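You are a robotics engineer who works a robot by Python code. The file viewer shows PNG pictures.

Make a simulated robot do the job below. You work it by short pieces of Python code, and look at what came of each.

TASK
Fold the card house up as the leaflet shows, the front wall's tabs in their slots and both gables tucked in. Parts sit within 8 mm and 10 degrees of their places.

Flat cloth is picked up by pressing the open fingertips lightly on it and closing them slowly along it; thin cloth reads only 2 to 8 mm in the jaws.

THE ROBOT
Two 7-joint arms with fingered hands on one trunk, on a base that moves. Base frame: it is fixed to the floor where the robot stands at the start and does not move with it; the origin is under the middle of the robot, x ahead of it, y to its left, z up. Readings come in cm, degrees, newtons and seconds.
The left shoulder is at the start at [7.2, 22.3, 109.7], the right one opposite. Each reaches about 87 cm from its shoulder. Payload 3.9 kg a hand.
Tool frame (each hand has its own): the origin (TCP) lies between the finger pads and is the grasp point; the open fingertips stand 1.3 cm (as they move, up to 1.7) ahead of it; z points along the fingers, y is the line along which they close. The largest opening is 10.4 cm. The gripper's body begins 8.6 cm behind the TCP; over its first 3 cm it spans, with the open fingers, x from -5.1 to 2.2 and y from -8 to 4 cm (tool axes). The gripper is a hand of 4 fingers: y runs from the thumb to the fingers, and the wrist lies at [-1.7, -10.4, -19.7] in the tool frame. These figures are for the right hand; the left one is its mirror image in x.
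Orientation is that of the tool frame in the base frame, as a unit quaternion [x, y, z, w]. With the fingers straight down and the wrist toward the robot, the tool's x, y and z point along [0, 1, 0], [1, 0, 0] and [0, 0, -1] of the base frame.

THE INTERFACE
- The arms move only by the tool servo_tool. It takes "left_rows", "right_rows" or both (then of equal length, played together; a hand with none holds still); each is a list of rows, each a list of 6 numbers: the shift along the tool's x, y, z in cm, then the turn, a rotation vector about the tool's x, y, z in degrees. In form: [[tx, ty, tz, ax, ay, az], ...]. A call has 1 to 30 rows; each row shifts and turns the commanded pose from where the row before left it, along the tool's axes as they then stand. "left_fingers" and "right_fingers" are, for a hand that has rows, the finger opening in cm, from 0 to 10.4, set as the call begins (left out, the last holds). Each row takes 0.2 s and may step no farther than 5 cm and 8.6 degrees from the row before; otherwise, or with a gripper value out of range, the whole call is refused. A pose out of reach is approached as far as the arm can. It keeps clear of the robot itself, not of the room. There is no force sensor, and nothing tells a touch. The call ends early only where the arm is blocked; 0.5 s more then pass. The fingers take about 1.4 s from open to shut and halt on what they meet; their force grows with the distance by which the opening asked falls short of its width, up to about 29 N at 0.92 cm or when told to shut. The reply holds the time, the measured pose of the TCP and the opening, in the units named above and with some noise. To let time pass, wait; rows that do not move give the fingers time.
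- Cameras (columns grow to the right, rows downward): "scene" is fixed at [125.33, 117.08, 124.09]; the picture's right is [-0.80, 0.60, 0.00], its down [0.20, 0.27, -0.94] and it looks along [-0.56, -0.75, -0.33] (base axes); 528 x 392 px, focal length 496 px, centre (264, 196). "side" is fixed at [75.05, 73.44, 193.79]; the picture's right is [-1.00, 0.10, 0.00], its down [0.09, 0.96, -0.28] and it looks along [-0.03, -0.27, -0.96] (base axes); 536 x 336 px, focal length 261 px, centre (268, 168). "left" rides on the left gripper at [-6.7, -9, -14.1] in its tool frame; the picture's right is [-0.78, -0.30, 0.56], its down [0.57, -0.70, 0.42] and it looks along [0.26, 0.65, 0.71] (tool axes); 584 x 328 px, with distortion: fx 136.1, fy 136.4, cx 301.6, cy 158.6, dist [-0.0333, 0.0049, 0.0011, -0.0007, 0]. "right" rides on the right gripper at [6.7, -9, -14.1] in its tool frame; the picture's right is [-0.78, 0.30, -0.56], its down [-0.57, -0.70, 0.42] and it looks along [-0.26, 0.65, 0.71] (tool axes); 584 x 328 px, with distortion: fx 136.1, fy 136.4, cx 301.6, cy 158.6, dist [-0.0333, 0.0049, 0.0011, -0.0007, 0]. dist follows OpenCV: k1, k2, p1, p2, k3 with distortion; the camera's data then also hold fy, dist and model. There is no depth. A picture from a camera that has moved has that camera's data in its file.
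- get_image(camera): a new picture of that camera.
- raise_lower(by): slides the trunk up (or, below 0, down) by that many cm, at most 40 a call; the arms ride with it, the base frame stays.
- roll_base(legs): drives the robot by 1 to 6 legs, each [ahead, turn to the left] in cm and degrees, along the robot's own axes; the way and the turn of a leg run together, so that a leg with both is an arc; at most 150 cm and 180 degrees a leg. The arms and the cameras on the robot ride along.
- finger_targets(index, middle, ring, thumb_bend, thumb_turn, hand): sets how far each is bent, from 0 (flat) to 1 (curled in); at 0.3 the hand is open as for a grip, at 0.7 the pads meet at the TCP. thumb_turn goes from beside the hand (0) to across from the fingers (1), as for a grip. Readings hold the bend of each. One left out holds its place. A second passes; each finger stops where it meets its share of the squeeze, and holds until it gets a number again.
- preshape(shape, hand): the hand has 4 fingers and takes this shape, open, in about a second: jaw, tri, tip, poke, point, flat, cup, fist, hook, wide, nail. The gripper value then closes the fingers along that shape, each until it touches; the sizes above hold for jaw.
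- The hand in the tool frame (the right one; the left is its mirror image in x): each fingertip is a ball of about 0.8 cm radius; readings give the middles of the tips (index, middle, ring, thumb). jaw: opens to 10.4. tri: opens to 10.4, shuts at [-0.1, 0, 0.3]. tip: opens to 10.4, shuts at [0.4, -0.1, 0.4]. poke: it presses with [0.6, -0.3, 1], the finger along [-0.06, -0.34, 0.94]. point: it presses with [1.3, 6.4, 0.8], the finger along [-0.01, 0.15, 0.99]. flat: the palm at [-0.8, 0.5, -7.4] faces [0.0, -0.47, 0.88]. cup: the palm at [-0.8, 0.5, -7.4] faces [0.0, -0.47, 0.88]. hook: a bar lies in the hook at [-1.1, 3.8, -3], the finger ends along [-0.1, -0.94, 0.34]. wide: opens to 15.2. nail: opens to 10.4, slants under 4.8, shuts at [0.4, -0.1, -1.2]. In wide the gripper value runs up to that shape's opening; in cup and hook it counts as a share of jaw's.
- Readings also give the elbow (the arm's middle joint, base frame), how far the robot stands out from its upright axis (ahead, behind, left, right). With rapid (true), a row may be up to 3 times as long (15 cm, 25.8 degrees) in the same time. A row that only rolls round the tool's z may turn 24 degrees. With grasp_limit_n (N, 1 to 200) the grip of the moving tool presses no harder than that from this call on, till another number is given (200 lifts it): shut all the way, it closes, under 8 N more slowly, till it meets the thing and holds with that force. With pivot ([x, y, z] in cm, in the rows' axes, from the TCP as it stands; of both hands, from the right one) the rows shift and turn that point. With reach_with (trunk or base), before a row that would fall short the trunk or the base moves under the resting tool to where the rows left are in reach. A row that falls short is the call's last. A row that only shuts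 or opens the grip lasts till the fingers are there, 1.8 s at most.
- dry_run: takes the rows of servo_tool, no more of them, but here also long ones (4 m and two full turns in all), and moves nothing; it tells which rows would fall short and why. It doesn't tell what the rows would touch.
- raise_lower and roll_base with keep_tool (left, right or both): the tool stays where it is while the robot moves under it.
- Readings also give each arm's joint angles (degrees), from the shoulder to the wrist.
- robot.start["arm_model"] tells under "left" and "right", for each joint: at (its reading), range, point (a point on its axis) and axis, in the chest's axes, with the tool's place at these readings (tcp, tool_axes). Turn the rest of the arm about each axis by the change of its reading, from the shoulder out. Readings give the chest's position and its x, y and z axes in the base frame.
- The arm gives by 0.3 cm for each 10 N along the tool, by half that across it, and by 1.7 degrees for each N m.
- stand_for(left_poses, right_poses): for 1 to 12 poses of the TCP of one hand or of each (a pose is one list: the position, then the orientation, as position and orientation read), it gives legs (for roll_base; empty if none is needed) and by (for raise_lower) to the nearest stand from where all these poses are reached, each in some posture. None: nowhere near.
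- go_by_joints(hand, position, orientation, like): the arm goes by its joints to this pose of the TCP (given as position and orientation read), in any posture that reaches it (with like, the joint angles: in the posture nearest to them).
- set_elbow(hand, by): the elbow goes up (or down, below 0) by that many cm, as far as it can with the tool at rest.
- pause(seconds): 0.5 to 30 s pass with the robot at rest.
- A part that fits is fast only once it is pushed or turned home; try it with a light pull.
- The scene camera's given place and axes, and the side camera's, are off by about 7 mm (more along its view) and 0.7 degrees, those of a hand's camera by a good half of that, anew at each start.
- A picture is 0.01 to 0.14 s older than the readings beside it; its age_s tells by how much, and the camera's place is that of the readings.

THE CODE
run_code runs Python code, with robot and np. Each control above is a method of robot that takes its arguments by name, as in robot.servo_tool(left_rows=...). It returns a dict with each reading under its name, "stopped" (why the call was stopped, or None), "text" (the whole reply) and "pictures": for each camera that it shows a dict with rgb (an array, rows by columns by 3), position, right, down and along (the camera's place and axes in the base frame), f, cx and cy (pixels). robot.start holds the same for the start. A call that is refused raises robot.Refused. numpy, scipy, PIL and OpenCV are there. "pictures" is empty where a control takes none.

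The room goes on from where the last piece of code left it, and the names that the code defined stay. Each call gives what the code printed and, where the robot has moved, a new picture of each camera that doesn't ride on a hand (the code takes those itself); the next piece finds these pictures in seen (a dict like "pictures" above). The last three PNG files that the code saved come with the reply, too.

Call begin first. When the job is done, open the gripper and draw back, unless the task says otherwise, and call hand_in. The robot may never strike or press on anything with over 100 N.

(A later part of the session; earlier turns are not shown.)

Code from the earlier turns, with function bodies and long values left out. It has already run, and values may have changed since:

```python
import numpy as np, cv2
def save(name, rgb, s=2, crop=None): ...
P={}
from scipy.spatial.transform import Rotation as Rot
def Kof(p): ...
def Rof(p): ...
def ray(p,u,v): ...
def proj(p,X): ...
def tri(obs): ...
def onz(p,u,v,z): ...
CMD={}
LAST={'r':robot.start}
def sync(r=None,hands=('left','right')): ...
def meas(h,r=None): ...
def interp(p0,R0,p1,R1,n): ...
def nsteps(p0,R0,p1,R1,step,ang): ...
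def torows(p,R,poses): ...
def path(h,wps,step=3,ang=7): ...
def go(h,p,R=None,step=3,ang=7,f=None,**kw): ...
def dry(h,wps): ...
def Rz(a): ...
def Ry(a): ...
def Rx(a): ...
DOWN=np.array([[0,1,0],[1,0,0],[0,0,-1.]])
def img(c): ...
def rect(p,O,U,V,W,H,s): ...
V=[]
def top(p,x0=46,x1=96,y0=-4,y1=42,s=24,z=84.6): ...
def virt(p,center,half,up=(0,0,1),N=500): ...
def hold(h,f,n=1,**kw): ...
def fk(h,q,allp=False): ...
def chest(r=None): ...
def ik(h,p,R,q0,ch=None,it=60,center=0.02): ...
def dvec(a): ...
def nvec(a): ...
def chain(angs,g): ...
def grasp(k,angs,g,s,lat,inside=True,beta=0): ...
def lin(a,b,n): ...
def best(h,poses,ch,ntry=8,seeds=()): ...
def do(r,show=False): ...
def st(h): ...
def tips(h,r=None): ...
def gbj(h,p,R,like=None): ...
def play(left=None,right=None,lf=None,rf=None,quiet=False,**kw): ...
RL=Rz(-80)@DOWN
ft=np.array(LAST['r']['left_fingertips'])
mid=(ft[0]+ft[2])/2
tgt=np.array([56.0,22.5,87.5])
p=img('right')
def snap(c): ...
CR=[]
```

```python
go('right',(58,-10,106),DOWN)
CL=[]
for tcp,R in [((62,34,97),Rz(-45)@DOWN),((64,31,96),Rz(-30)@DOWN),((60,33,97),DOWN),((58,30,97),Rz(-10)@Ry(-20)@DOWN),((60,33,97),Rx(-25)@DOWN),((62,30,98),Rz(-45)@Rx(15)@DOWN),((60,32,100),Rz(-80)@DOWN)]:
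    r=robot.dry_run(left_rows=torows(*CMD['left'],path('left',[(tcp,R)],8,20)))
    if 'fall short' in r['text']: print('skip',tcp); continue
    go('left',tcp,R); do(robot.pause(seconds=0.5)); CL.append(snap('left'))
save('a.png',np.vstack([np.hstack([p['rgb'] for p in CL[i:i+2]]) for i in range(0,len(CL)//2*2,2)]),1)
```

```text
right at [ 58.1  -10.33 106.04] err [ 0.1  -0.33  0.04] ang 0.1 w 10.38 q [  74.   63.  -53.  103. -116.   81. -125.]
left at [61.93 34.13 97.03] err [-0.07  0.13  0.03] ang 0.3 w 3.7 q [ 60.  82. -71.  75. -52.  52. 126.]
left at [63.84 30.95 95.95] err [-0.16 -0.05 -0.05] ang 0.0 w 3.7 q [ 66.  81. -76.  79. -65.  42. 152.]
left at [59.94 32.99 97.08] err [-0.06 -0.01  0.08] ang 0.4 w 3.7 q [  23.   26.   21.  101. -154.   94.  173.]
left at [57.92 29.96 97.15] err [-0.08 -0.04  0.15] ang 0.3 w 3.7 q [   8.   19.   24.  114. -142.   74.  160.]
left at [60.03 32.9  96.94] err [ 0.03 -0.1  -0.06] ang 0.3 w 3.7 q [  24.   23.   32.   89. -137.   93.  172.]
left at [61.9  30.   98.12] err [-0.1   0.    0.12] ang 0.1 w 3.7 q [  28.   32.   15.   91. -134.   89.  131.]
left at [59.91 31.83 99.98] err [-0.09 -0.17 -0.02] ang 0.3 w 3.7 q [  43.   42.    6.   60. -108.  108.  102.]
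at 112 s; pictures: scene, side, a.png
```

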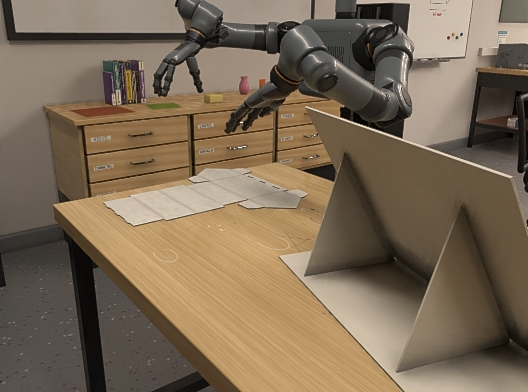

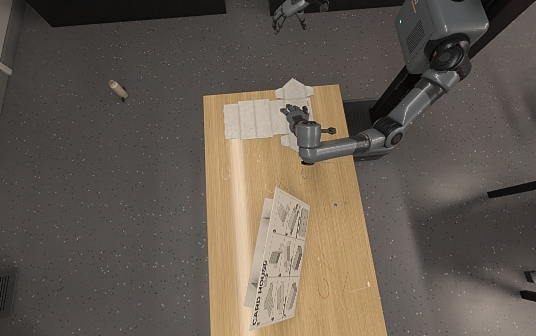

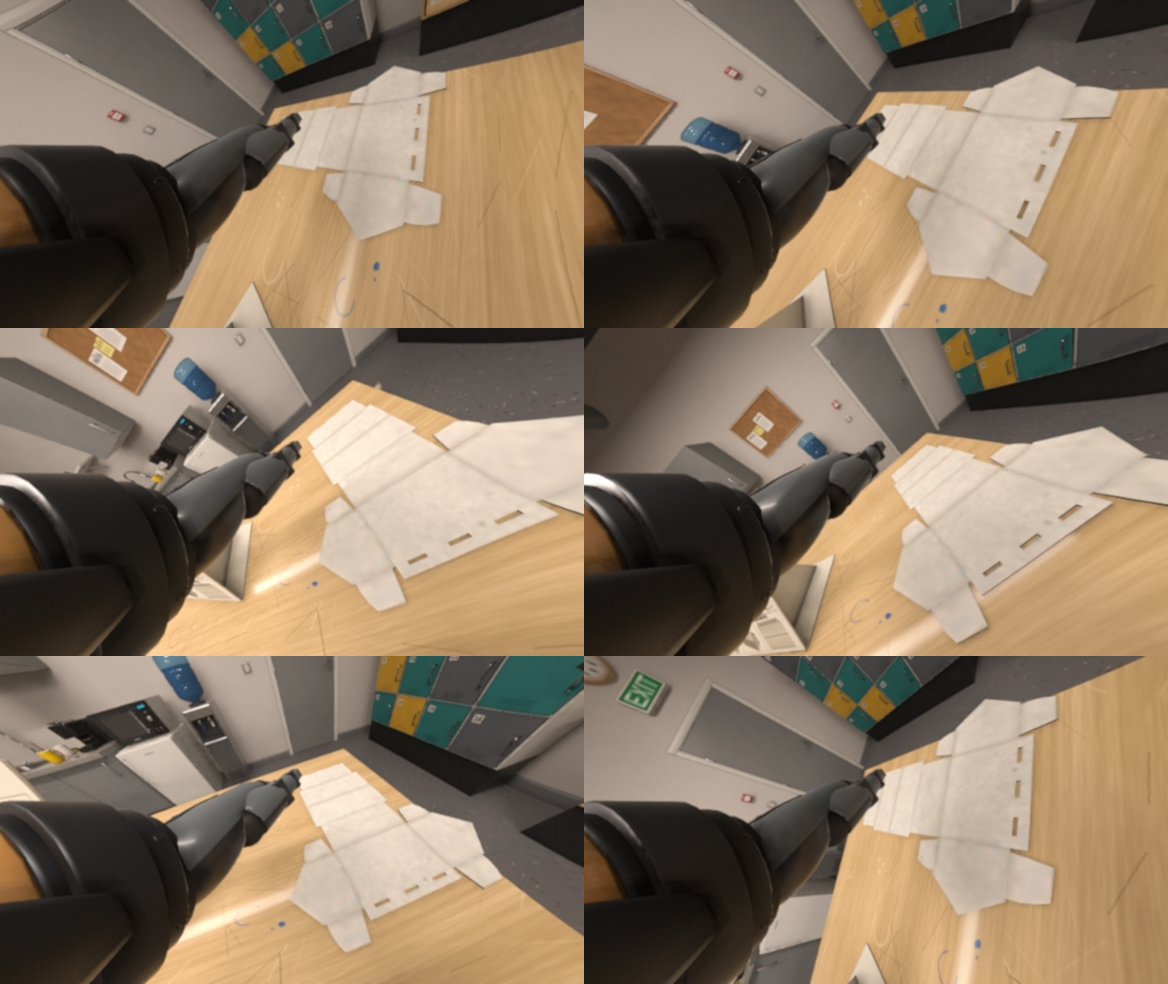

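```python
from scipy.optimize import least_squares
from scipy.ndimage import map_coordinates, gaussian_filter
def corr(p,c):
    q=dict(p); R=Rof(p); q['position']=np.array(p['position'])+R@c[:3]; R2=R@Rot.from_rotvec(np.radians(c[3:6])).as_matrix()
    q['right'],q['down'],q['along']=R2.T; return q
def fproj(p,X):
    c=(np.atleast_2d(X)-p['position'])@Rof(p); z=np.maximum(c[:,2],1e-3); x=c[:,0]/z;y=c[:,1]/z
    k1,k2,p1,p2,k3=p.get('dist',np.zeros(5)); r2=x*x+y*y; g=1+k1*r2+k2*r2*r2
    xd=x*g+2*p1*x*y+p2*(r2+2*x*x); yd=y*g+p1*(r2+2*y*y)+2*p2*x*y
    return np.c_[xd*p['f']+p['cx'],yd*p.get('fy',p['f'])+p['cy']]
D0=dict(fl=12.2,hw=8.6,rw=9.7,w=7.25,r=7.25,fw=6.9,g0=0.1,g1=10.55,ge=15.45,ga=19.8,fp=3.9)
def segs(D):
    d=type('o',(),D); a=d.w;b=a+2*d.r;c=b+d.fw;m=-(d.g0+d.g1)/2; S=[]
    for s in (1,-1):
        S+=[((-d.fl,s*.3),(-d.fl,s*d.hw),(-1,0)),((3,s*d.hw),(a,s*d.hw),(0,s)),((a,s*d.rw),(b,s*d.rw),(0,s)),((b,s*d.hw),(c,s*d.hw),(0,s)),
            ((c,s*1.5),(c,s*4),(1,0)),((-d.g0,s*d.ge),(m,s*d.ga),(.64,s*.77)),((-d.g1,s*d.ge),(m,s*d.ga),(-.64,s*.77)),
            ((-d.g0+d.fp,s*10),(-d.g0+d.fp,s*13.8),(1,0)),((-d.g1-d.fp,s*10),(-d.g1-d.fp,s*13.8),(-1,0))]
    return S
def samp(D,pose):
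    X=[];N=[]
    for (a,b,n),(a0,b0,_) in zip(segs(D),segs(D0)):
        k=max(2,int(np.linalg.norm(np.subtract(a0,b0))/1.2))
        for t in np.linspace(.2,.8,k): X.append(np.array(a)*(1-t)+np.array(b)*t); N.append(n)
    X=np.c_[np.array(X),np.zeros(len(X))];N=np.c_[np.array(N,float),np.zeros(len(X))]; R=Rz(pose[3])
    return X@R.T+pose[:3],N@R.T
def edges(p,X,N,w=4):
    B=p['rgb'][...,2].astype(float); u=fproj(p,X); T=np.cross(N,[0,0,1.]); t=fproj(p,X+.1*T)-u; n=np.c_[t[:,1],-t[:,0]]; n/=np.linalg.norm(n,axis=1)[:,None]+1e-9
    n*=np.sign(np.sum((fproj(p,X+.1*N)-u)*n,1))[:,None]
    out=[];s=np.arange(-w,w+.01,.25);H,W=B.shape
    for i in range(len(X)):
        if not(6<u[i,0]<W-6 and 6<u[i,1]<H-6): continue
        pr=np.mean([map_coordinates(B,[u[i,1]+s*n[i,1]+o*n[i,0]-.5,u[i,0]+s*n[i,0]-o*n[i,1]-.5],order=1) for o in(-1,0,1)],0)
        hi=pr[:3].mean();lo=pr[-3:].mean()
        if hi<140 or hi-lo<35 or lo<45: continue
        k=np.argmax(pr<(hi+lo)/2)
        if k==0: continue
        ss=s[k-1]+.25*(pr[k-1]-(hi+lo)/2)/(pr[k-1]-pr[k]); out.append((i,u[i]+ss*n[i],n[i]))
    return out
views=[('right',p) for p in CR+V]+[('left',p) for p in CL]
cams=['right','left']; keys=list(D0)
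x=np.r_[62.05,18.75,84.6,0,np.zeros(12),[D0[k] for k in keys],np.zeros(6*len(views))]
def unpack(x): return x[:4],{'right':x[4:10],'left':x[10:16]},dict(zip(keys,x[16:16+len(keys)])),x[16+len(keys):].reshape(-1,6)
for it in range(3):
    pose,C,D,E=unpack(x); X,N=samp(D,pose)
    obs=[edges(corr(p,C[c]+E[i]),X,N,4 if it==0 else 3) for i,(c,p) in enumerate(views)]
    obs=[(np.array([o[0] for o in ob]),np.array([o[1] for o in ob]),np.array([o[2] for o in ob])) for ob in obs]
    def res(x):
        pose,C,D,E=unpack(x); X,N=samp(D,pose); r=[]
        for i,(c,p) in enumerate(views):
            I,U,n=obs[i]; r.append(np.sum((fproj(corr(p,C[c]+E[i]),X[I])-U)*n,1)/.4)
        r.append((E/np.array([.07]*3+[.12]*3)).ravel()); r.append(x[4:16]/np.array(([.4]*3+[.4]*3)*2))
        return np.concatenate(r)
    s=least_squares(res,x,loss='soft_l1'); x=s.x; print(it,np.sqrt(np.mean(s.fun**2)),len(s.fun))
pose,CAL,D,E=unpack(x); print(pose,CAL,{k:round(v,2) for k,v in D.items()}); print(np.sqrt(np.diag(np.linalg.inv(s.jac.T@s.jac)))[:16])
```

```text
0 0.502542110073145 1356
1 0.5100837970971352 1316
2 0.6649860917246629 1230
[59.47 18.79 85.19  0.12] {'right': array([ 0.24, -0.06, -0.22,  0.04, -0.52, -0.09]), 'left': array([-0.15,  0.06,  0.13, -0.28,  0.3 , -0.11])} {'fl': np.float64(9.8), 'hw': np.float64(8.6), 'rw': np.float64(9.66), 'w': np.float64(6.23), 'r': np.float64(5.09), 'fw': np.float64(14.15), 'g0': np.float64(-2.28), 'g1': np.float64(8.1), 'ge': np.float64(15.39), 'ga': np.float64(19.74), 'fp': np.float64(3.81)}
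[2.71 0.06 0.11 0.14 0.1  0.07 0.13 0.1  0.1  0.11 0.08 0.08 0.13 0.11
 0.1  0.11]
at 112 s; pictures: none, as the robot has not moved
```

```python
x=np.r_[62.05,18.75,85.1,0,x[4:16],[D0[k] for k in keys],np.zeros(6*len(views))]
for it in range(3):
    pose,C,D,E=unpack(x); X,N=samp(D,pose)
    obs=[edges(corr(p,C[c]+E[i]),X,N,3) for i,(c,p) in enumerate(views)]
    obs=[(np.array([o[0] for o in ob]),np.array([o[1] for o in ob]),np.array([o[2] for o in ob])) for ob in obs]
    def res2(x):
        D=unpack(x)[2]; return np.r_[res(x),(D['w']-7.15)*100,(D['r']-7.15)*100,(D['g0']-.1)*100,(x[2]-85.15)/.1]
    s=least_squares(res2,x,loss='soft_l1'); x=s.x; print(it,np.sqrt(np.mean(s.fun**2)),len(s.fun))
pose,CAL,D,E=unpack(x); print(pose,CAL,{k:round(float(v),2) for k,v in D.items()})
def snap(c):
    r=robot.get_image(camera=c); p=dict(r['pictures'][c]); P[c]=corr(p,CAL[c]) if c in CAL else p; return P[c]
save('t0.png',top(corr(V[1],CAL['right']+E[len(CR)+1]),x0=58,x1=94,y0=2,y1=32,s=32,z=pose[2]),1)
save('t1.png',top(corr(CR[1],CAL['right']+E[1]),x0=46,x1=72,y0=-3,y1=40,s=32,z=pose[2]),1)
```

```text
0 0.416449621773628 1359
1 0.40119588389870453 1354
2 0.4356241218053396 1320
[63.55 18.8  85.16  0.1 ] {'right': array([ 0.21, -0.07, -0.22,  0.04, -0.47, -0.09]), 'left': array([-0.15,  0.07,  0.15, -0.26,  0.3 , -0.1 ])} {'fl': 13.86, 'hw': 8.61, 'rw': 9.65, 'w': 7.15, 'r': 7.15, 'fw': 5.09, 'g0': 0.1, 'g1': 13.83, 'ge': 13.91, 'ga': 19.81, 'fp': 2.14}
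at 112 s; pictures: t0.png, t1.png
```

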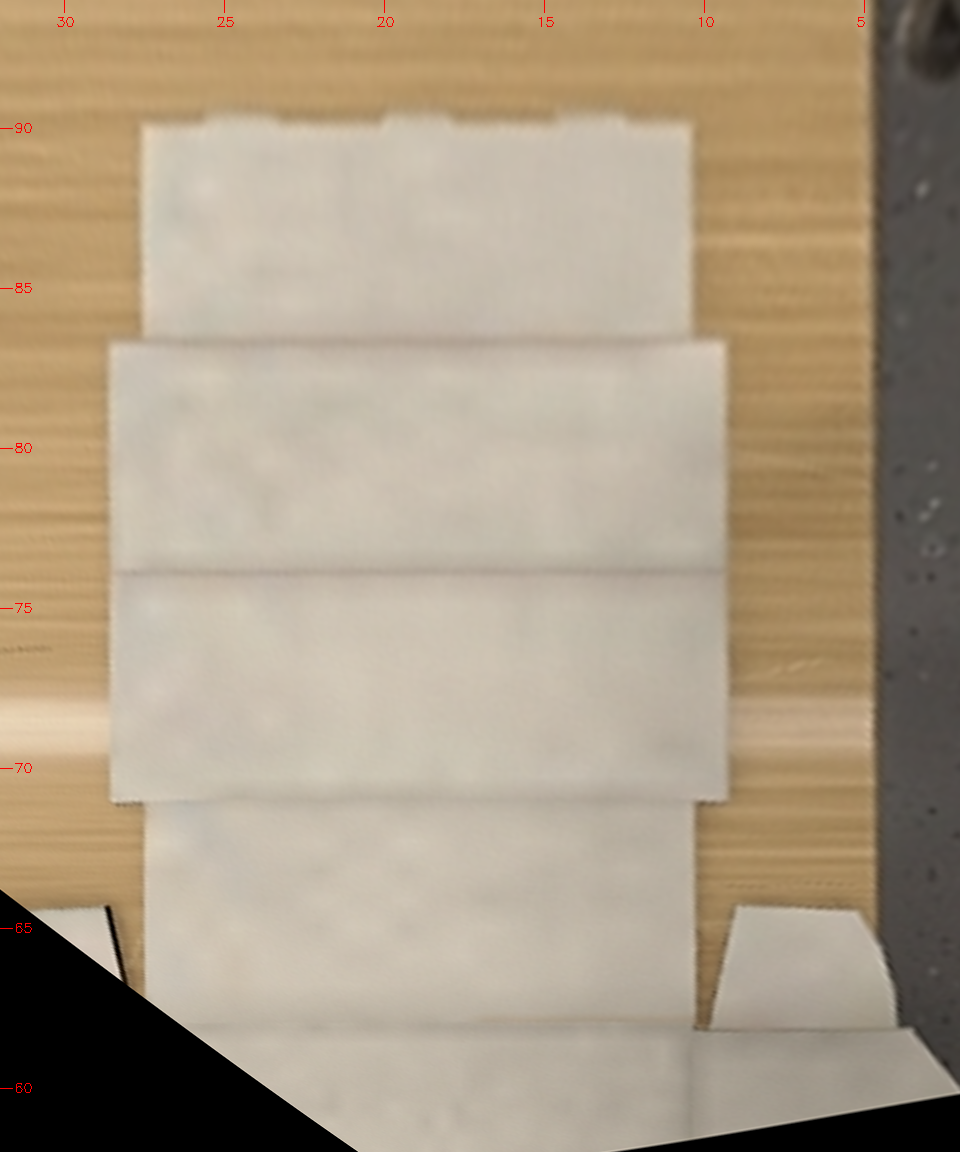

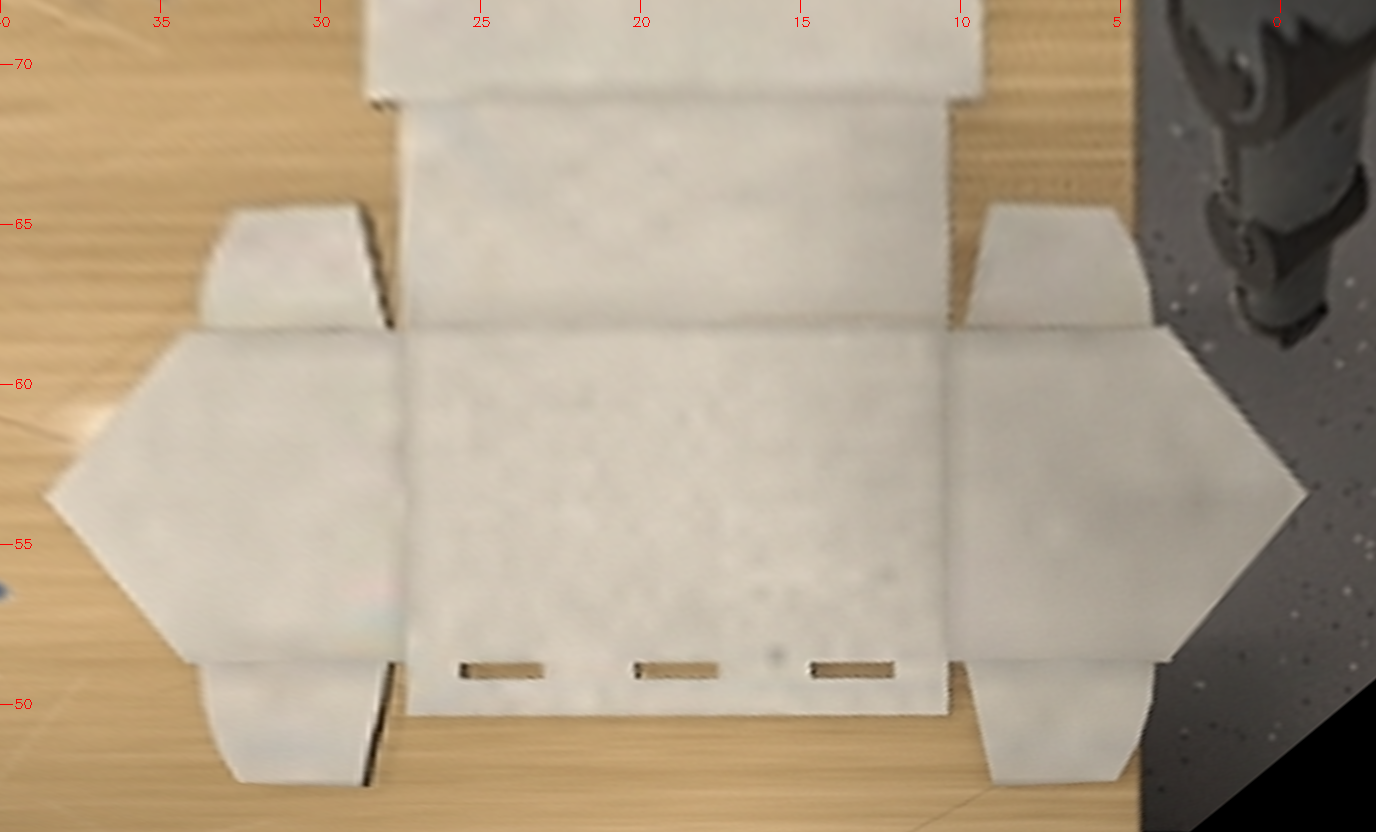

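```python
def avg(h,n=6):
    ps=[];qs=[]
    for i in range(n):
        r=robot.get_image(camera=h); 
        if h+'_position' not in r: r=robot.pause(seconds=0.5)
        ps.append(r[h+'_position']); qs.append(r[h+'_orientation'])
    return np.mean(ps,0),Rot.from_quat(qs).mean().as_matrix()
def resync(h): CMD[h]=avg(h)
gbj('left',np.array([53.4,32,98.]),RL,[52,83,-68,80,-46,62,93])
resync('left'); resync('right'); print(CMD)
r=do(robot.finger_targets(index=0.1,middle=0.06,ring=0.1,hand='left')); print(r['left_fingertips'],r['left_bend'])
tgt=np.array([56.2,22.5,87.0]); go('left',tgt-RL@mid,RL)
tgt[2]=85.55; go('left',tgt-RL@mid,RL,step=0.4); r=do(robot.pause(seconds=0.5)); print(tips('left'),r['left_bend'])
r=dry('left',[(CMD['left'][0]+[-8,-8.4,0],RL)])
go('left',CMD['left'][0]+[-2,-2,0],RL,step=0.5); print(tips('left'),LAST['r']['left_bend'])
p=snap('right'); save('t0.png',top(p,x0=40,x1=94,y0=-10,y1=42,s=20,z=85.15),1)
```

```text
left [53.38 31.97 98.08] q [53.6, 86.9, -63.6, 82.5, -45.6, 69.5, 96.4] el [19.61, 48.91, 121.06] w 3.7
{'left': (array([53.4 , 32.  , 98.08]), array([[ 0.98,  0.17,  0.  ],
       [ 0.17, -0.98, -0.  ],
       [ 0.  ,  0.  , -1.  ]])), 'right': (array([ 58.09, -10.31, 106.07]), array([[ 0.,  1.,  0.],
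       [ 1.,  0.,  0.],
       [ 0.,  0., -1.]]))}
[[-1.5, 8.49, -1.31], [1.11, 9.84, -1.12], [3.71, 8.55, -1.31], [-4.05, 5.64, -4.75]] [0.09, 0.06, 0.1, 0.74, 0.0]
left at [53.61 30.88 85.67] err [-0.01  0.18 -0.08] ang 0.1 w 3.7 q [ 47.  78. -68.  78. -47.  60.  90.]
left at [53.77 30.71 84.64] err [0.15 0.01 0.34] ang 0.6 w 3.67 q [ 46.  77. -68.  76. -47.  60.  88.]
[[53.78 21.88 86.08]
 [56.56 21.19 86.09]
 [58.88 22.9  86.1 ]
 [50.75 24.46 89.45]] [0.08, 0.06, 0.1, 0.74, 0.0]
every row is in reach
left fingertips at the last pose, as now bent (base frame): [[45.6, 13.5, 85.6], [48.4, 12.9, 85.5], [50.7, 14.5, 85.5], [42.5, 16.1, 88.9]]
left at [51.71 28.65 84.47] err [ 0.09 -0.05  0.17] ang 0.8 w 3.68 q [ 44.  80. -68.  84. -48.  55.  91.]
[[51.78 19.9  85.85]
 [54.57 19.2  85.92]
 [56.96 20.88 85.99]
 [48.73 22.43 89.28]] [0.08, 0.06, 0.1, 0.74, 0.0]
at 126 s; pictures: scene, side, t0.png
```

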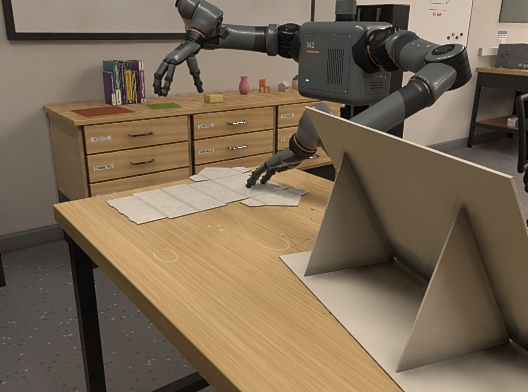

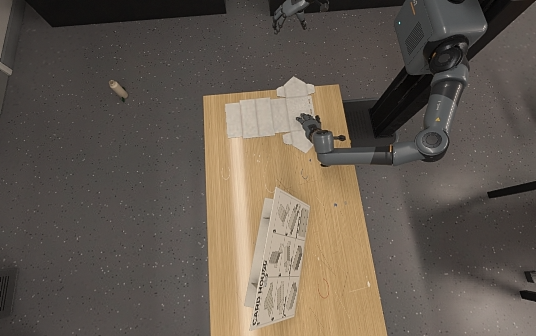

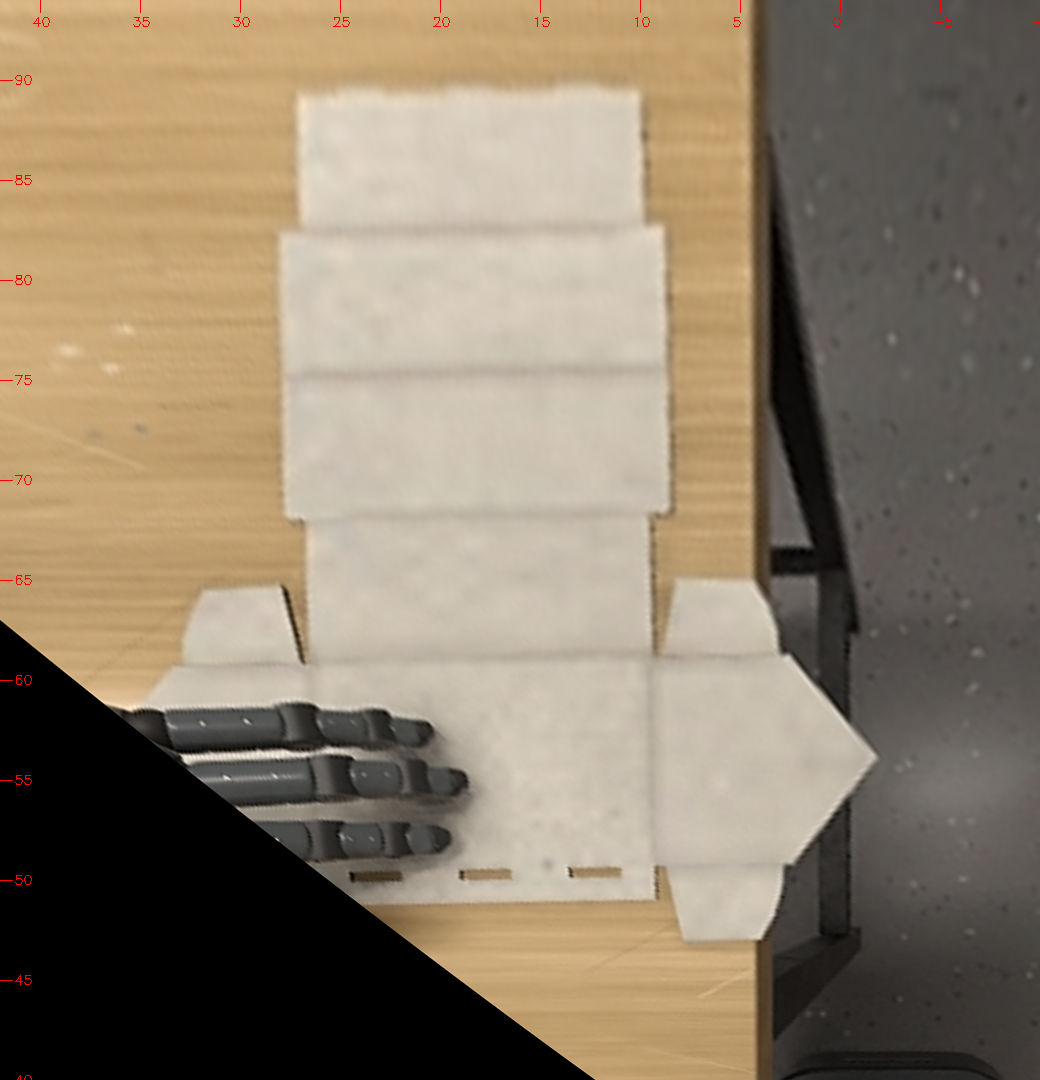

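```python
go('left',CMD['left'][0]+[0,0,3],RL,step=1)
tgt=np.array([55.6,20.5,87.5]); go('left',tgt-RL@mid,RL)
tgt[2]=85.0; go('left',tgt-RL@mid,RL,step=0.4); print(tips('left'),LAST['r']['left_bend'])
go('left',CMD['left'][0]+[-2,-2,0],RL,step=0.4); print(tips('left'),LAST['r']['left_bend'])
p=snap('right'); save('t0.png',top(p,x0=40,x1=94,y0=-10,y1=42,s=20,z=85.15),1)
```

```text
left at [51.64 28.57 87.05] err [ 0.02 -0.13 -0.25] ang 0.3 w 3.67 q [ 46.  82. -67.  86. -48.  58.  94.]
left at [52.99 28.71 86.08] err [-0.03  0.01 -0.17] ang 0.4 w 3.67 q [ 47.  79. -68.  82. -49.  58.  93.]
left at [52.98 28.66 84.29] err [-0.04 -0.04  0.54] ang 1.6 w 3.67 q [ 45.  77. -67.  80. -47.  57.  90.]
[[52.99 19.8  86.14]
 [55.74 19.3  85.91]
 [58.16 20.85 85.84]
 [49.95 22.53 89.19]] [0.06, 0.06, 0.1, 0.74, 0.0]
left at [51.18 26.81 84.08] err [0.16 0.11 0.33] ang 1.8 w 3.68 q [ 43.  79. -67.  87. -48.  53.  93.]
[[51.2  17.91 85.81]
 [54.17 16.92 85.88]
 [56.49 18.85 85.92]
 [48.2  20.65 88.97]] [0.06, 0.02, 0.08, 0.74, 0.0]
at 132 s; pictures: scene, side, t0.png
```

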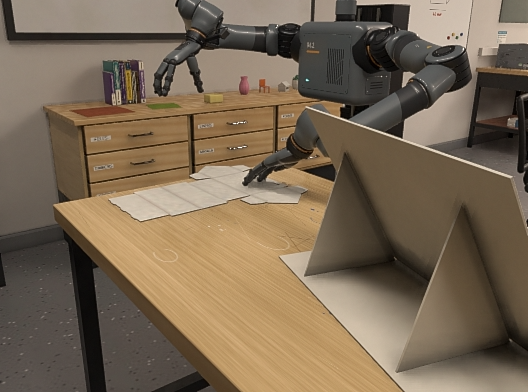

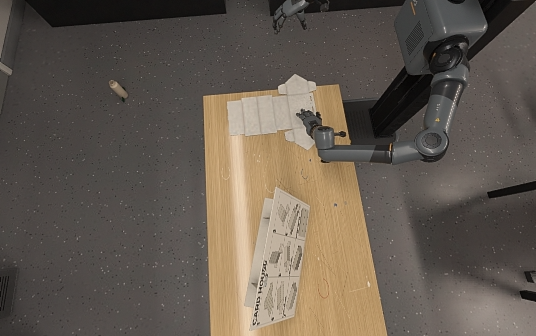

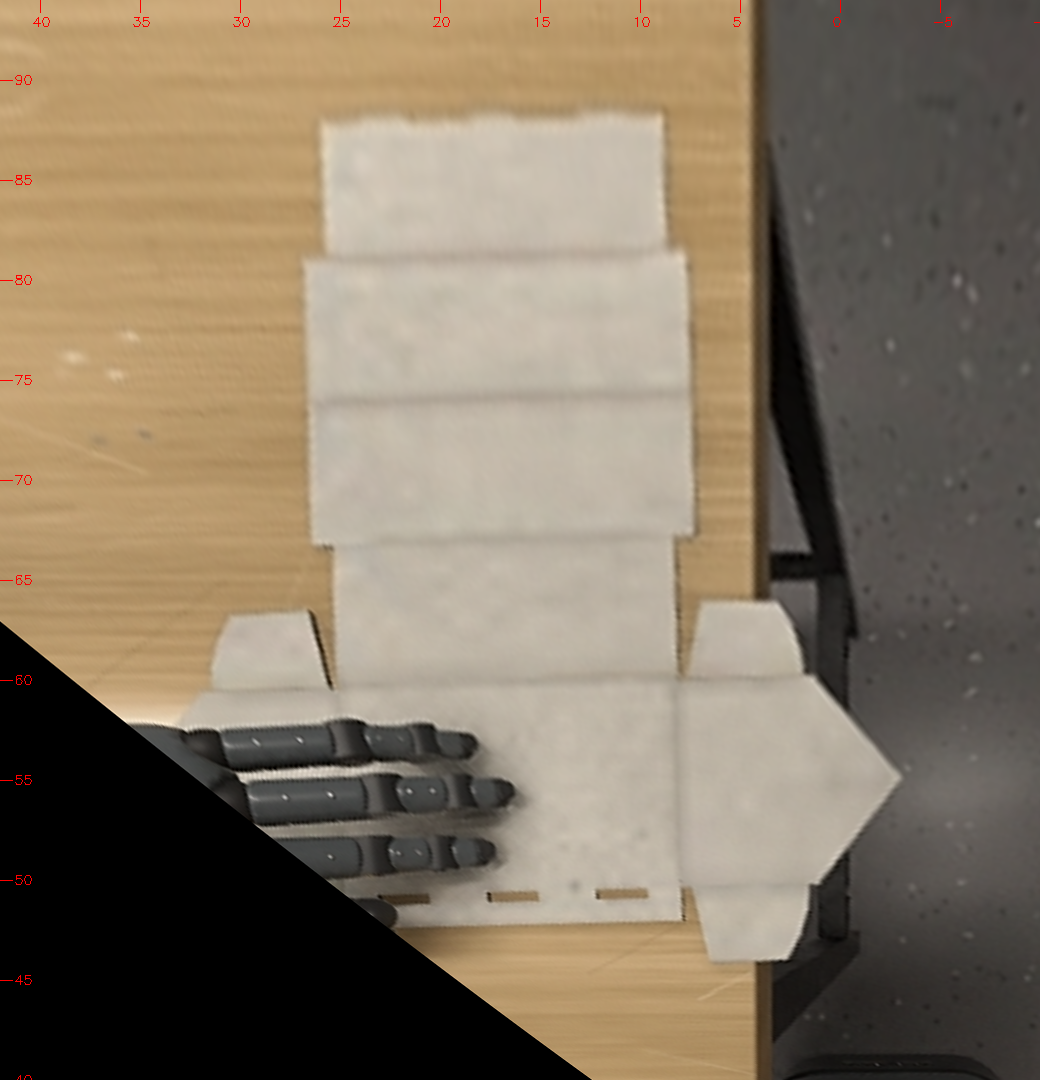

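```python
go('left',CMD['left'][0]+[0,0,3],RL,step=1); go('left',CMD['left'][0]+[0,6,4],RL)
do(robot.preshape(shape='tri',hand='right'))
go('right',(55,-22,104),DOWN,f=4)
G=dict(x1=53.0,yc=10.4,zh=85.03,L=[7.05,7.17,7.17,6.8])
def side(phi,beta,inside=True):
    d=dvec(phi); n=nvec(phi); Y=np.array([0,1.,0]); y=-n if inside else n; b=np.radians(beta); z=Y*np.cos(b)+d*np.sin(b)
    return np.array([np.cross(y,z),y,z]).T
for beta in [5,15]:
    v=[grasp(1,a,G,4.2,-8,True,beta) for a in lin([0,0,0,0],[110,0,0,0],8)+lin([90,0,0,0],[90,70,0,0],5)]
    print(beta,*best('right',v,chest(),16)[:5],sep='\n')
print(best('right',[(np.array([55,-20,100.]),side(0,10))],chest(),10))
```

```text
left at [51.1  26.8  86.67] err [ 0.08  0.1  -0.08] ang 0.3 w 3.68 q [ 46.  82. -67.  89. -50.  55.  97.]
left at [50.97 32.8  90.74] err [-0.05  0.1  -0.02] ang 0.1 w 3.68 q [ 46.  88. -64.  86. -45.  63.  91.]
right at [ 54.94 -22.03 104.16] err [-0.06 -0.03  0.16] ang 0.2 w 4.17 q [  61.   86.  -48.  112. -106.   69. -135.]
5
(28, array([ 44.,  31., -43.,  75.,  95., -58., 120.]), array([ 31.,  37., -69.,  80.,  24.,  68.,  52.]))
(22, array([ 35.,  15., -20.,  74.,  73., -74., 118.]), array([  9.,  -1.,   1.,  84., 125., -79., -70.]))
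(22, array([ 34.,   7., -10.,  73.,  62., -80., 115.]), array([  9.,  -1.,   1.,  84., 125., -79., -70.]))
(11, array([  95.,   25., -136.,   56., -144.,  -46.,   66.]), array([  56.,   41.,  -91.,   67., -131.,  -82., -125.]))
15
(32, array([ 53.,  44., -66.,  86., 104., -34., 134.]), array([ 34.,  30., -67.,  67.,  17.,  79.,  63.]))
(31, array([ 57.,  45., -71.,  86., 108., -31., 133.]), array([ 34.,  30., -67.,  67.,  17.,  79.,  63.]))
(21, array([ 28.,  14., -20.,  84.,  63., -68., 129.]), array([ 16.,  -1.,   3.,  72., 128., -89., -68.]))
(13, array([  97.,   29., -134.,   66., -138.,  -34.,   64.]), array([  59.,   34.,  -94.,   55., -132.,  -92., -115.]))
[(51, array([ 32.,  82., -46.,  93., -40.,  60., -86.]), array([ 32.,  82., -46.,  93., -40.,  60., -86.])), (49, array([ 45.,  87., -65.,  95., -29.,  55., -93.]), array([ 45.,  87., -65.,  95., -29.,  55., -93.])), (45, array([ 21.,  68., -23.,  89., -58.,  70., -77.]), array([ 21.,  68., -23.,  89., -58.,  70., -77.])), (45, array([ 21.,  69., -23.,  90., -58.,  70., -77.]), array([ 21.,  69., -23.,  90., -58.,  70., -77.])), (44, array([ 20.,  67., -21.,  89., -60.,  71., -76.]), array([ 20.,  67., -21.,  89., -60.,  71., -76.])), (42, array([ 19.,  64., -18.,  89., -63.,  73., -75.]), array([ 19.,  64., -18.,  89., -63.,  73., -75.])), (41, array([ 19.,  64., -17.,  89., -64.,  74., -75.]), array([ 19.,  64., -17.,  89., -64.,  74., -75.])), (35, array([ 20.,  73., -16., 109., 120., -66., 123.]), array([ 20.,  73., -16., 109., 120., -66., 123.]))]
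at 136 s; pictures: scene, side
```

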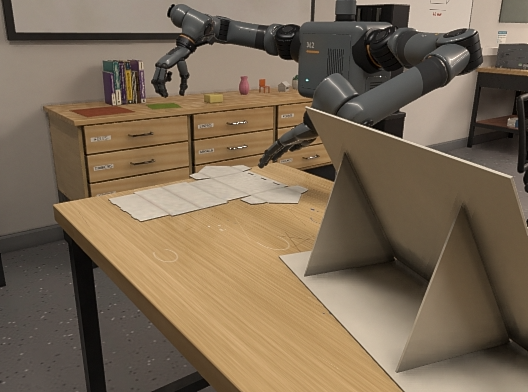

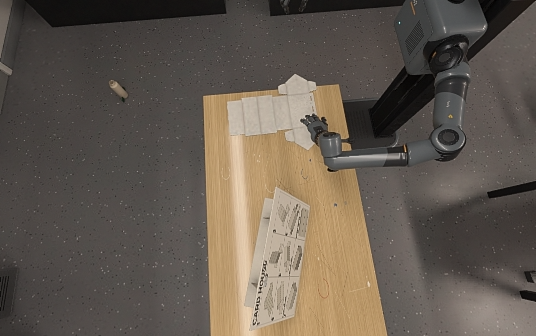

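```python
RS=side(0,10)
gbj('right',np.array([58,-22,100.]),RS,[28,60,-35,92,115,-60,123]); resync('right')
go('right',(55,-10,85.1),RS,f=4)
r=do(robot.pause(seconds=0.5)); print(r['right_fingertips'],tips('right'))
p=snap('right'); save('r.png',p['rgb'],2)
p=snap('left'); save('l.png',p['rgb'],2)
```

```text
right [ 58.06 -22.08  99.92] q [27.5, 72.3, -22.3, 99.4, 122.3, -68.2, 117.6] el [18.75, -48.54, 111.27] w 4.05
right at [54.91 -9.95 85.16] err [-0.09  0.05  0.06] ang 0.1 w 4.05 q [ 24.  58. -39. 104. 102. -50. 121.]
[[0.94, 2.83, 0.4], [-1.14, 2.9, 0.38], [-3.02, -0.68, -5.37], [0.07, -2.83, 0.31]] [[ 55.9   -9.77  82.35]
 [ 53.85  -9.42  82.28]
 [ 50.98 -14.74  85.86]
 [ 55.02  -9.69  88.01]]
at 147 s; pictures: scene, side, r.png, l.png
```

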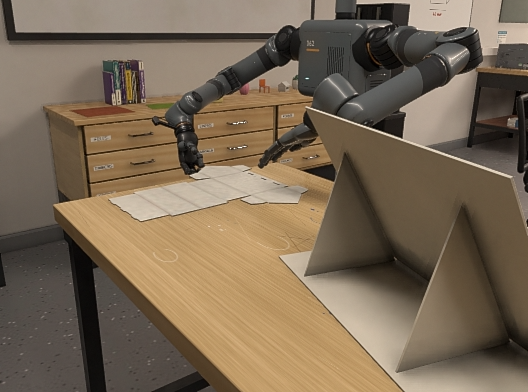

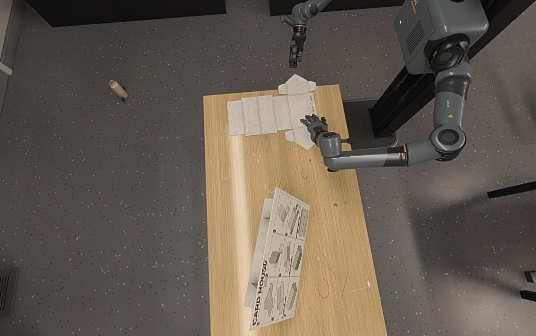

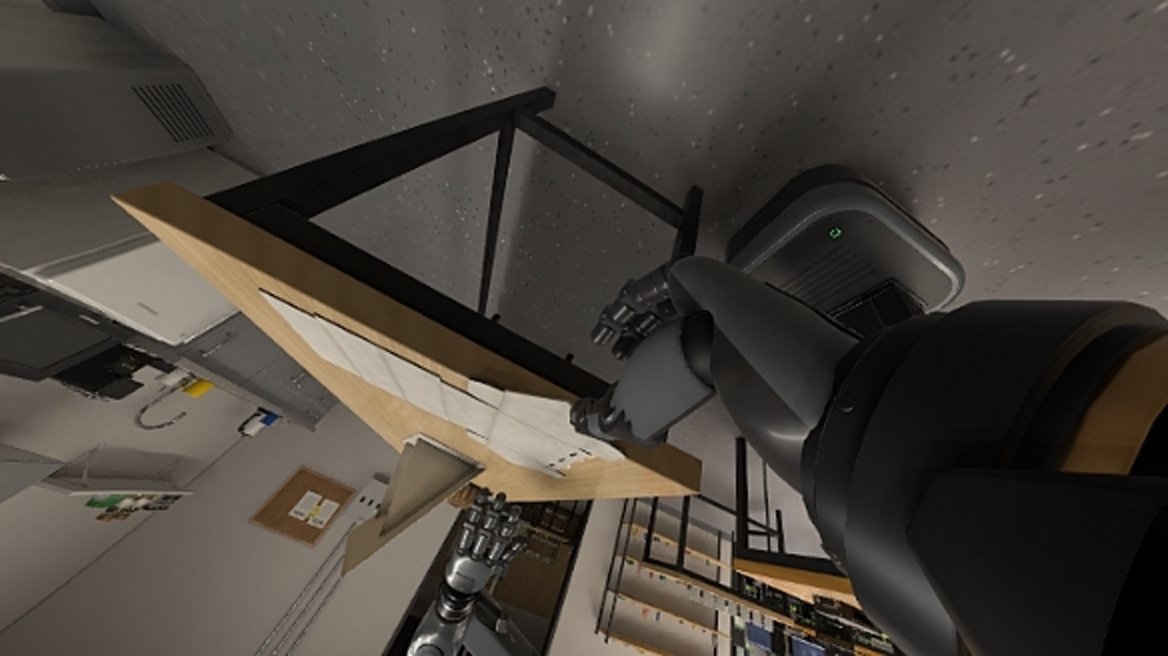

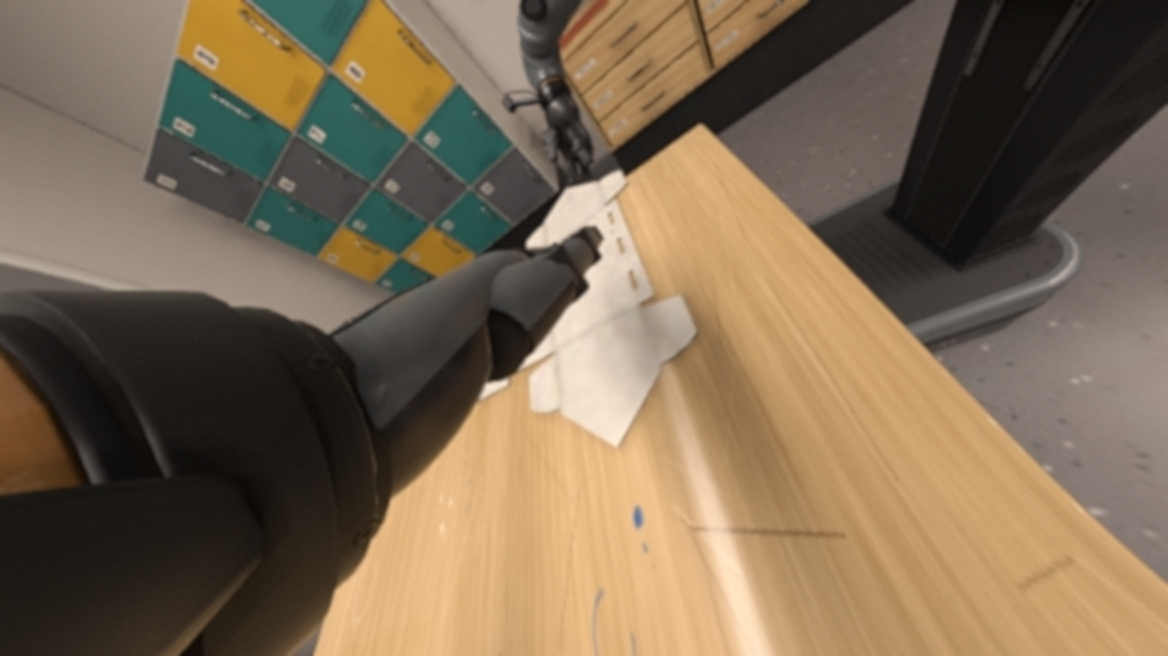

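```python
go('right',(55,0.0,85.05),RS,step=1.5)
r=hold('right',0,grasp_limit_n=20); r=do(robot.pause(seconds=0.5)); print(r['right_grip_width'],r['right_fingertips'],tips('right'))
p=snap('right'); save('r.png',p['rgb'],2)
go('right',(49.0,-6.0,85.1),Rz(-1.8)@RS,step=0.5); print(tips('right'))
go('left',(56,30,100),Rz(-45)@DOWN)
p=snap('left'); save('t0.png',top(p,x0=36,x1=90,y0=-14,y1=38,s=20,z=85.15),1)
```

```text
right at [54.84 -0.04 85.11] err [-0.16 -0.04  0.06] ang 0.1 w 4.05 q [ 31.  49. -49. 106.  87. -44. 137.]
0.09 [[0.72, 0.6, 0.32], [-1.14, 0.52, 0.35], [-3.0, -0.75, -5.9], [-0.12, -0.83, 0.17]] [[55.56  0.13 84.5 ]
 [53.74  0.48 84.58]
 [50.84 -5.36 85.85]
 [54.71  0.13 85.93]]
right at [48.91 -6.05 85.03] err [-0.09 -0.05 -0.07] ang 0.3 w 0.09 q [ 18.  62. -43. 120.  91. -40. 135.]
[[ 49.68  -5.88  84.43]
 [ 47.93  -5.5   84.52]
 [ 44.6  -11.76  85.44]
 [ 48.83  -5.86  85.86]]
left at [56.18 30.17 99.9 ] err [ 0.18  0.17 -0.1 ] ang 0.3 w 3.68 q [ 57.  93. -64.  94. -58.  49. 138.]
at 157 s; pictures: scene, side, r.png, t0.png
```

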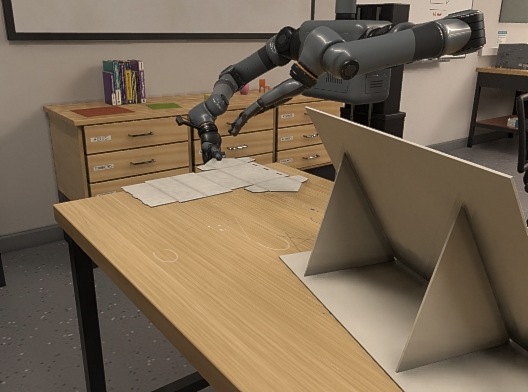

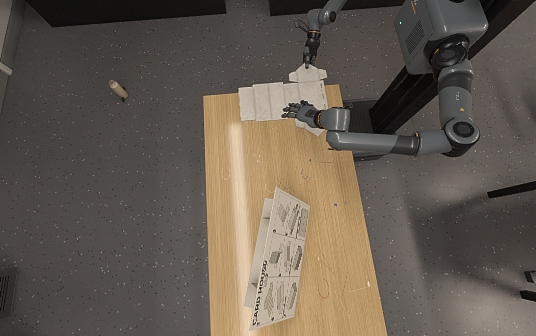

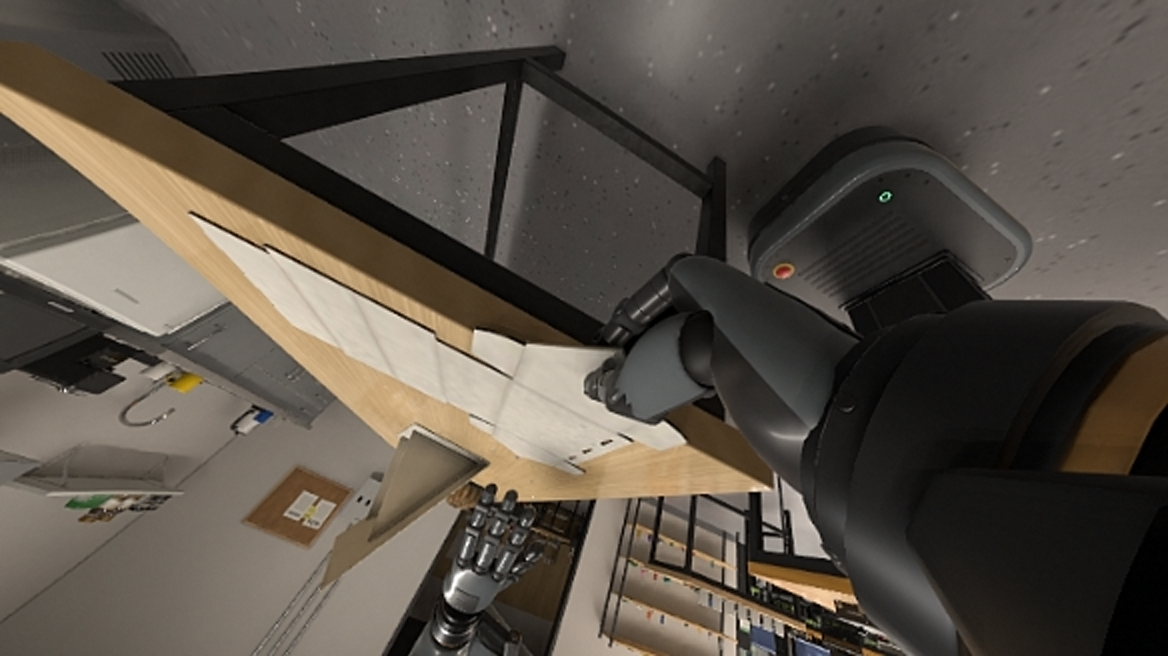

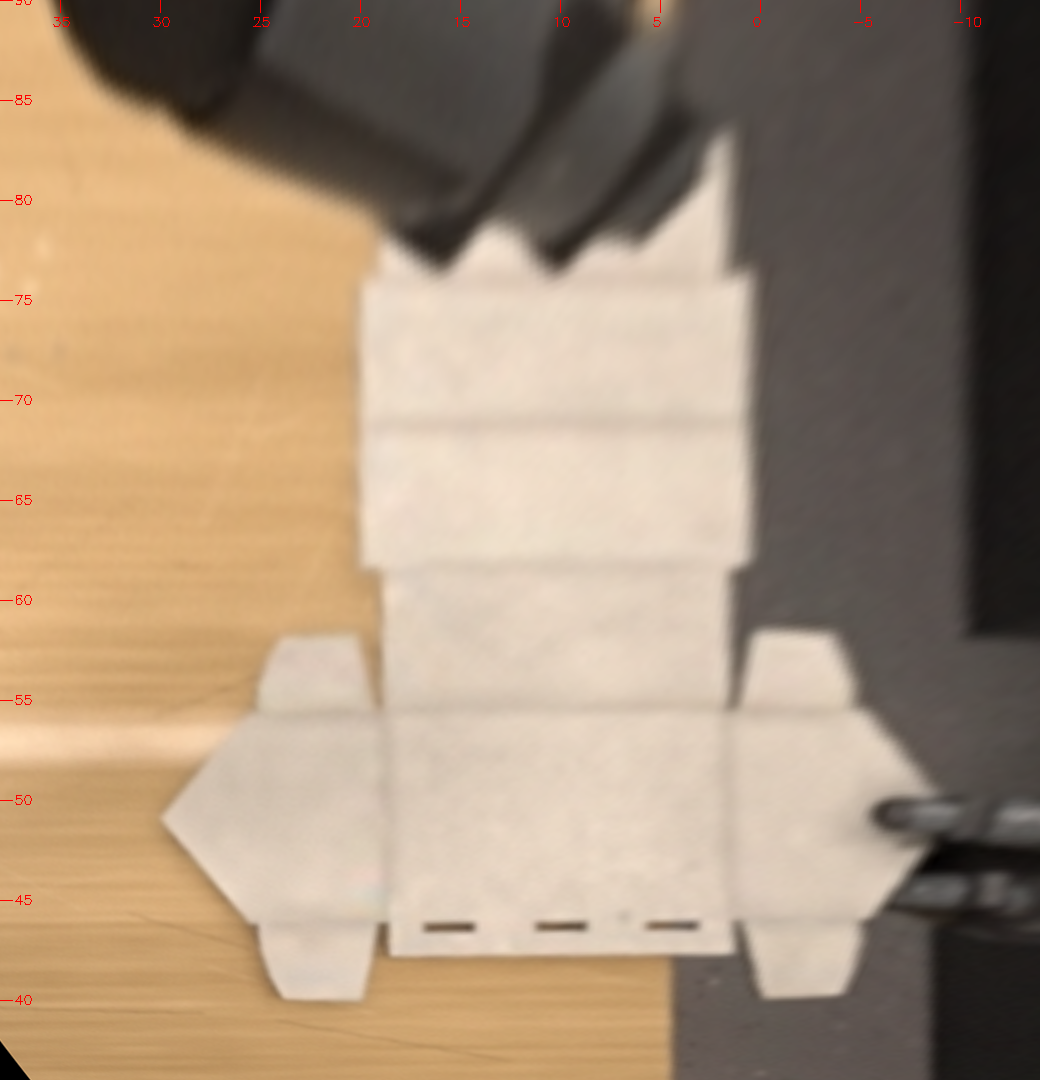

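```python
S=dict(x=54.45,y=10.0,z=85.03,yaw=0.5,a1=0,a2=0,a3=0,a4=0,gL=0,gR=0,fLn=0,fLf=0,fRn=0,fRf=0,roll=0,pitch=0)
LL=[7.05,7.17,7.17,6.8]
def frame(S): return np.array([S['x'],S['y'],S['z']]),Rz(S['yaw'])@Ry(S['pitch'])@Rx(S['roll'])
def model(S):
    Y=np.array([0,1.,0]); Z=np.array([0,0,1.]); Xx=np.array([1.,0,0]); pt={}; polys=[]
    H,ph=chain([S['a1'],S['a2'],S['a3'],S['a4']],dict(x1=0,yc=0,zh=0,L=LL))
    def poly(name,pts,names):
        for n,q in zip(names,pts): pt[name+n]=q
        polys.append([name+n for n in names])
    poly('fl',[-12.25*Xx+8.5*Y,-12.25*Xx-8.5*Y,-8.5*Y,8.5*Y],['nL','nR','fR','fL'])
    for k,(n,w) in enumerate([('bw',8.57),('r1',9.65),('r2',9.65),('fw',8.57)]):
        poly(n,[H[k]+w*Y,H[k]-w*Y,H[k+1]-w*Y,H[k+1]+w*Y],['0L','0R','1R','1L'])
    for i,v in zip('LMR',(5.5,0,-5.5)):
        poly('s'+i,[np.array([-10.9+a,v+b,0.12]) for a,b in((-.27,1.3),(-.27,-1.3),(.27,-1.3),(.27,1.3))],'abcd')
        poly('t'+i,[H[4]+a*dvec(ph[3])+(v+b)*Y for a,b in((0,1.1),(0,-1.1),(.3,-1.05),(.3,1.05))],'abcd')
    for n,s in(('L',1),('R',-1)):
        g=np.radians(S['g'+n]); e=s*Y*np.cos(g)+Z*np.sin(g); m=-s*Y*np.sin(g)+Z*np.cos(g); O=s*8.45*Y
        poly('g'+n,[O-10.6*Xx,O-10.6*Xx+6.85*e,O-5.39*Xx+11.3*e,O-.17*Xx+6.85*e,O-.17*Xx],['n0','n1','ap','f1','f0'])
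        for f,u,sg in(('n',-10.6,-1),('f',-.17,1)):
            a=np.radians(S['f'+n+f]); t=sg*Xx*np.cos(a)+m*np.sin(a); o=O+u*Xx
            poly('f'+n+f,[o+.65*e,o+1.4*e+3.82*t,o+5.3*e+3.82*t,o+6.1*e+2*t,o+6.4*e],'abcde')
    o,R=frame(S); return {k:o+R@v for k,v in pt.items()},polys
def vcam(p,center,fov_half,N=900,up=(0,0,1)):
    center=np.array(center,float); d=center-p['position']; dist=np.linalg.norm(d); d/=dist
    rt=np.cross(d,up); rt/=np.linalg.norm(rt); dn=np.cross(d,rt)
    im=rect(p,center-fov_half*rt-fov_half*dn,rt,dn,2*fov_half+1e-6,2*fov_half+1e-6,N/(2*fov_half))[:N,:N]
    return dict(rgb=np.ascontiguousarray(im),position=np.array(p['position']),right=rt,down=dn,along=d,f=N/2*dist/fov_half,cx=N/2,cy=N/2)
def overlay(p,S,col=(255,0,0),im=None):
    im=p['rgb'].copy() if im is None else im; pt,polys=model(S)
    for pl in polys:
        uv=fproj(p,np.array([pt[k] for k in pl])); cv2.polylines(im,[np.round(np.clip(uv,-1e4,1e4)*8).astype(np.int32)],True,col,1,cv2.LINE_AA,3)
    return im
VC={}
def look(cs,center,half,N=700,S_=None,name='a.png',both=False,new=True):
    ims=[];ims2=[]
    for c in cs:
        p=snap(c) if new else P[c]; h=half[c] if isinstance(half,dict) else half
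        v=vcam(p,center,h,N,(1,0,0) if c=='side' else (0,0,1)); VC[c]=v
        ims.append(v['rgb']); ims2.append(overlay(v,S_ or S))
    save(name,np.vstack([np.hstack(ims),np.hstack(ims2)]) if both else np.hstack(ims2 if S_ else ims),1)
def fit(obs,free,S0,prior=None):
    def f(x):
        s=dict(S0,**dict(zip(free,x))); pt,_=model(s); r=[]
        for p,k,u,v in obs:
            o,d=ray(p,u,v); w=pt[k]-o; r+=list(w-d*(w@d))
        return np.r_[r,1e-3*(x-np.array([S0[k] for k in free]))]
    s=least_squares(f,[S0[k] for k in free]); out=dict(S0,**{k:round(float(v),2) for k,v in zip(free,s.x)})
    print({k:out[k] for k in free},'res',np.linalg.norm(s.fun[:3*len(obs)].reshape(-1,3),axis=1)); return out
tgt=np.array([49.0,14.5,88.0]); r=dry('left',[(tgt-RL@mid,RL)])
go('left',tgt-RL@mid,RL)
tgt[2]=85.0; go('left',tgt-RL@mid,RL,step=0.5); print(tips('left'),LAST['r']['left_bend'])
hold('right',4); go('right',CMD['right'][0]+[0,-7,0],step=2)
go('right',(64,-10,92),side(0,10))
look(['right','left'],(58,8,85),20,S_=S)
```

```text
every row is in reach
left fingertips at the last pose, as now bent (base frame): [[46.4, 13.4, 88.6], [49.2, 13.3, 87.8], [51.5, 14.9, 87.9], [43.3, 16.5, 91.3]]
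left at [46.39 22.56 86.34] err [-0.03 -0.14 -0.41] ang 0.3 w 3.68 q [ 42.  85. -66. 102. -55.  47. 104.]
left at [46.53 22.62 84.27] err [ 0.11 -0.08  0.52] ang 1.8 w 3.68 q [ 39.  83. -66. 100. -53.  45.  99.]
[[46.58 13.37 86.49]
 [49.35 13.1  85.85]
 [51.85 14.83 86.01]
 [43.47 16.5  89.16]] [0.03, 0.05, 0.1, 0.73, 0.0]
right at [ 48.77 -13.01  85.26] err [-0.23 -0.01  0.16] ang 0.2 w 4.14 q [ 13.  69. -35. 117. 106. -43. 120.]
right at [63.98 -9.83 92.  ] err [-0.02  0.17  0.  ] ang 0.4 w 4.15 q [ 40.  51. -38.  88. 106. -61. 122.]
at 166 s; pictures: scene, side, a.png
```

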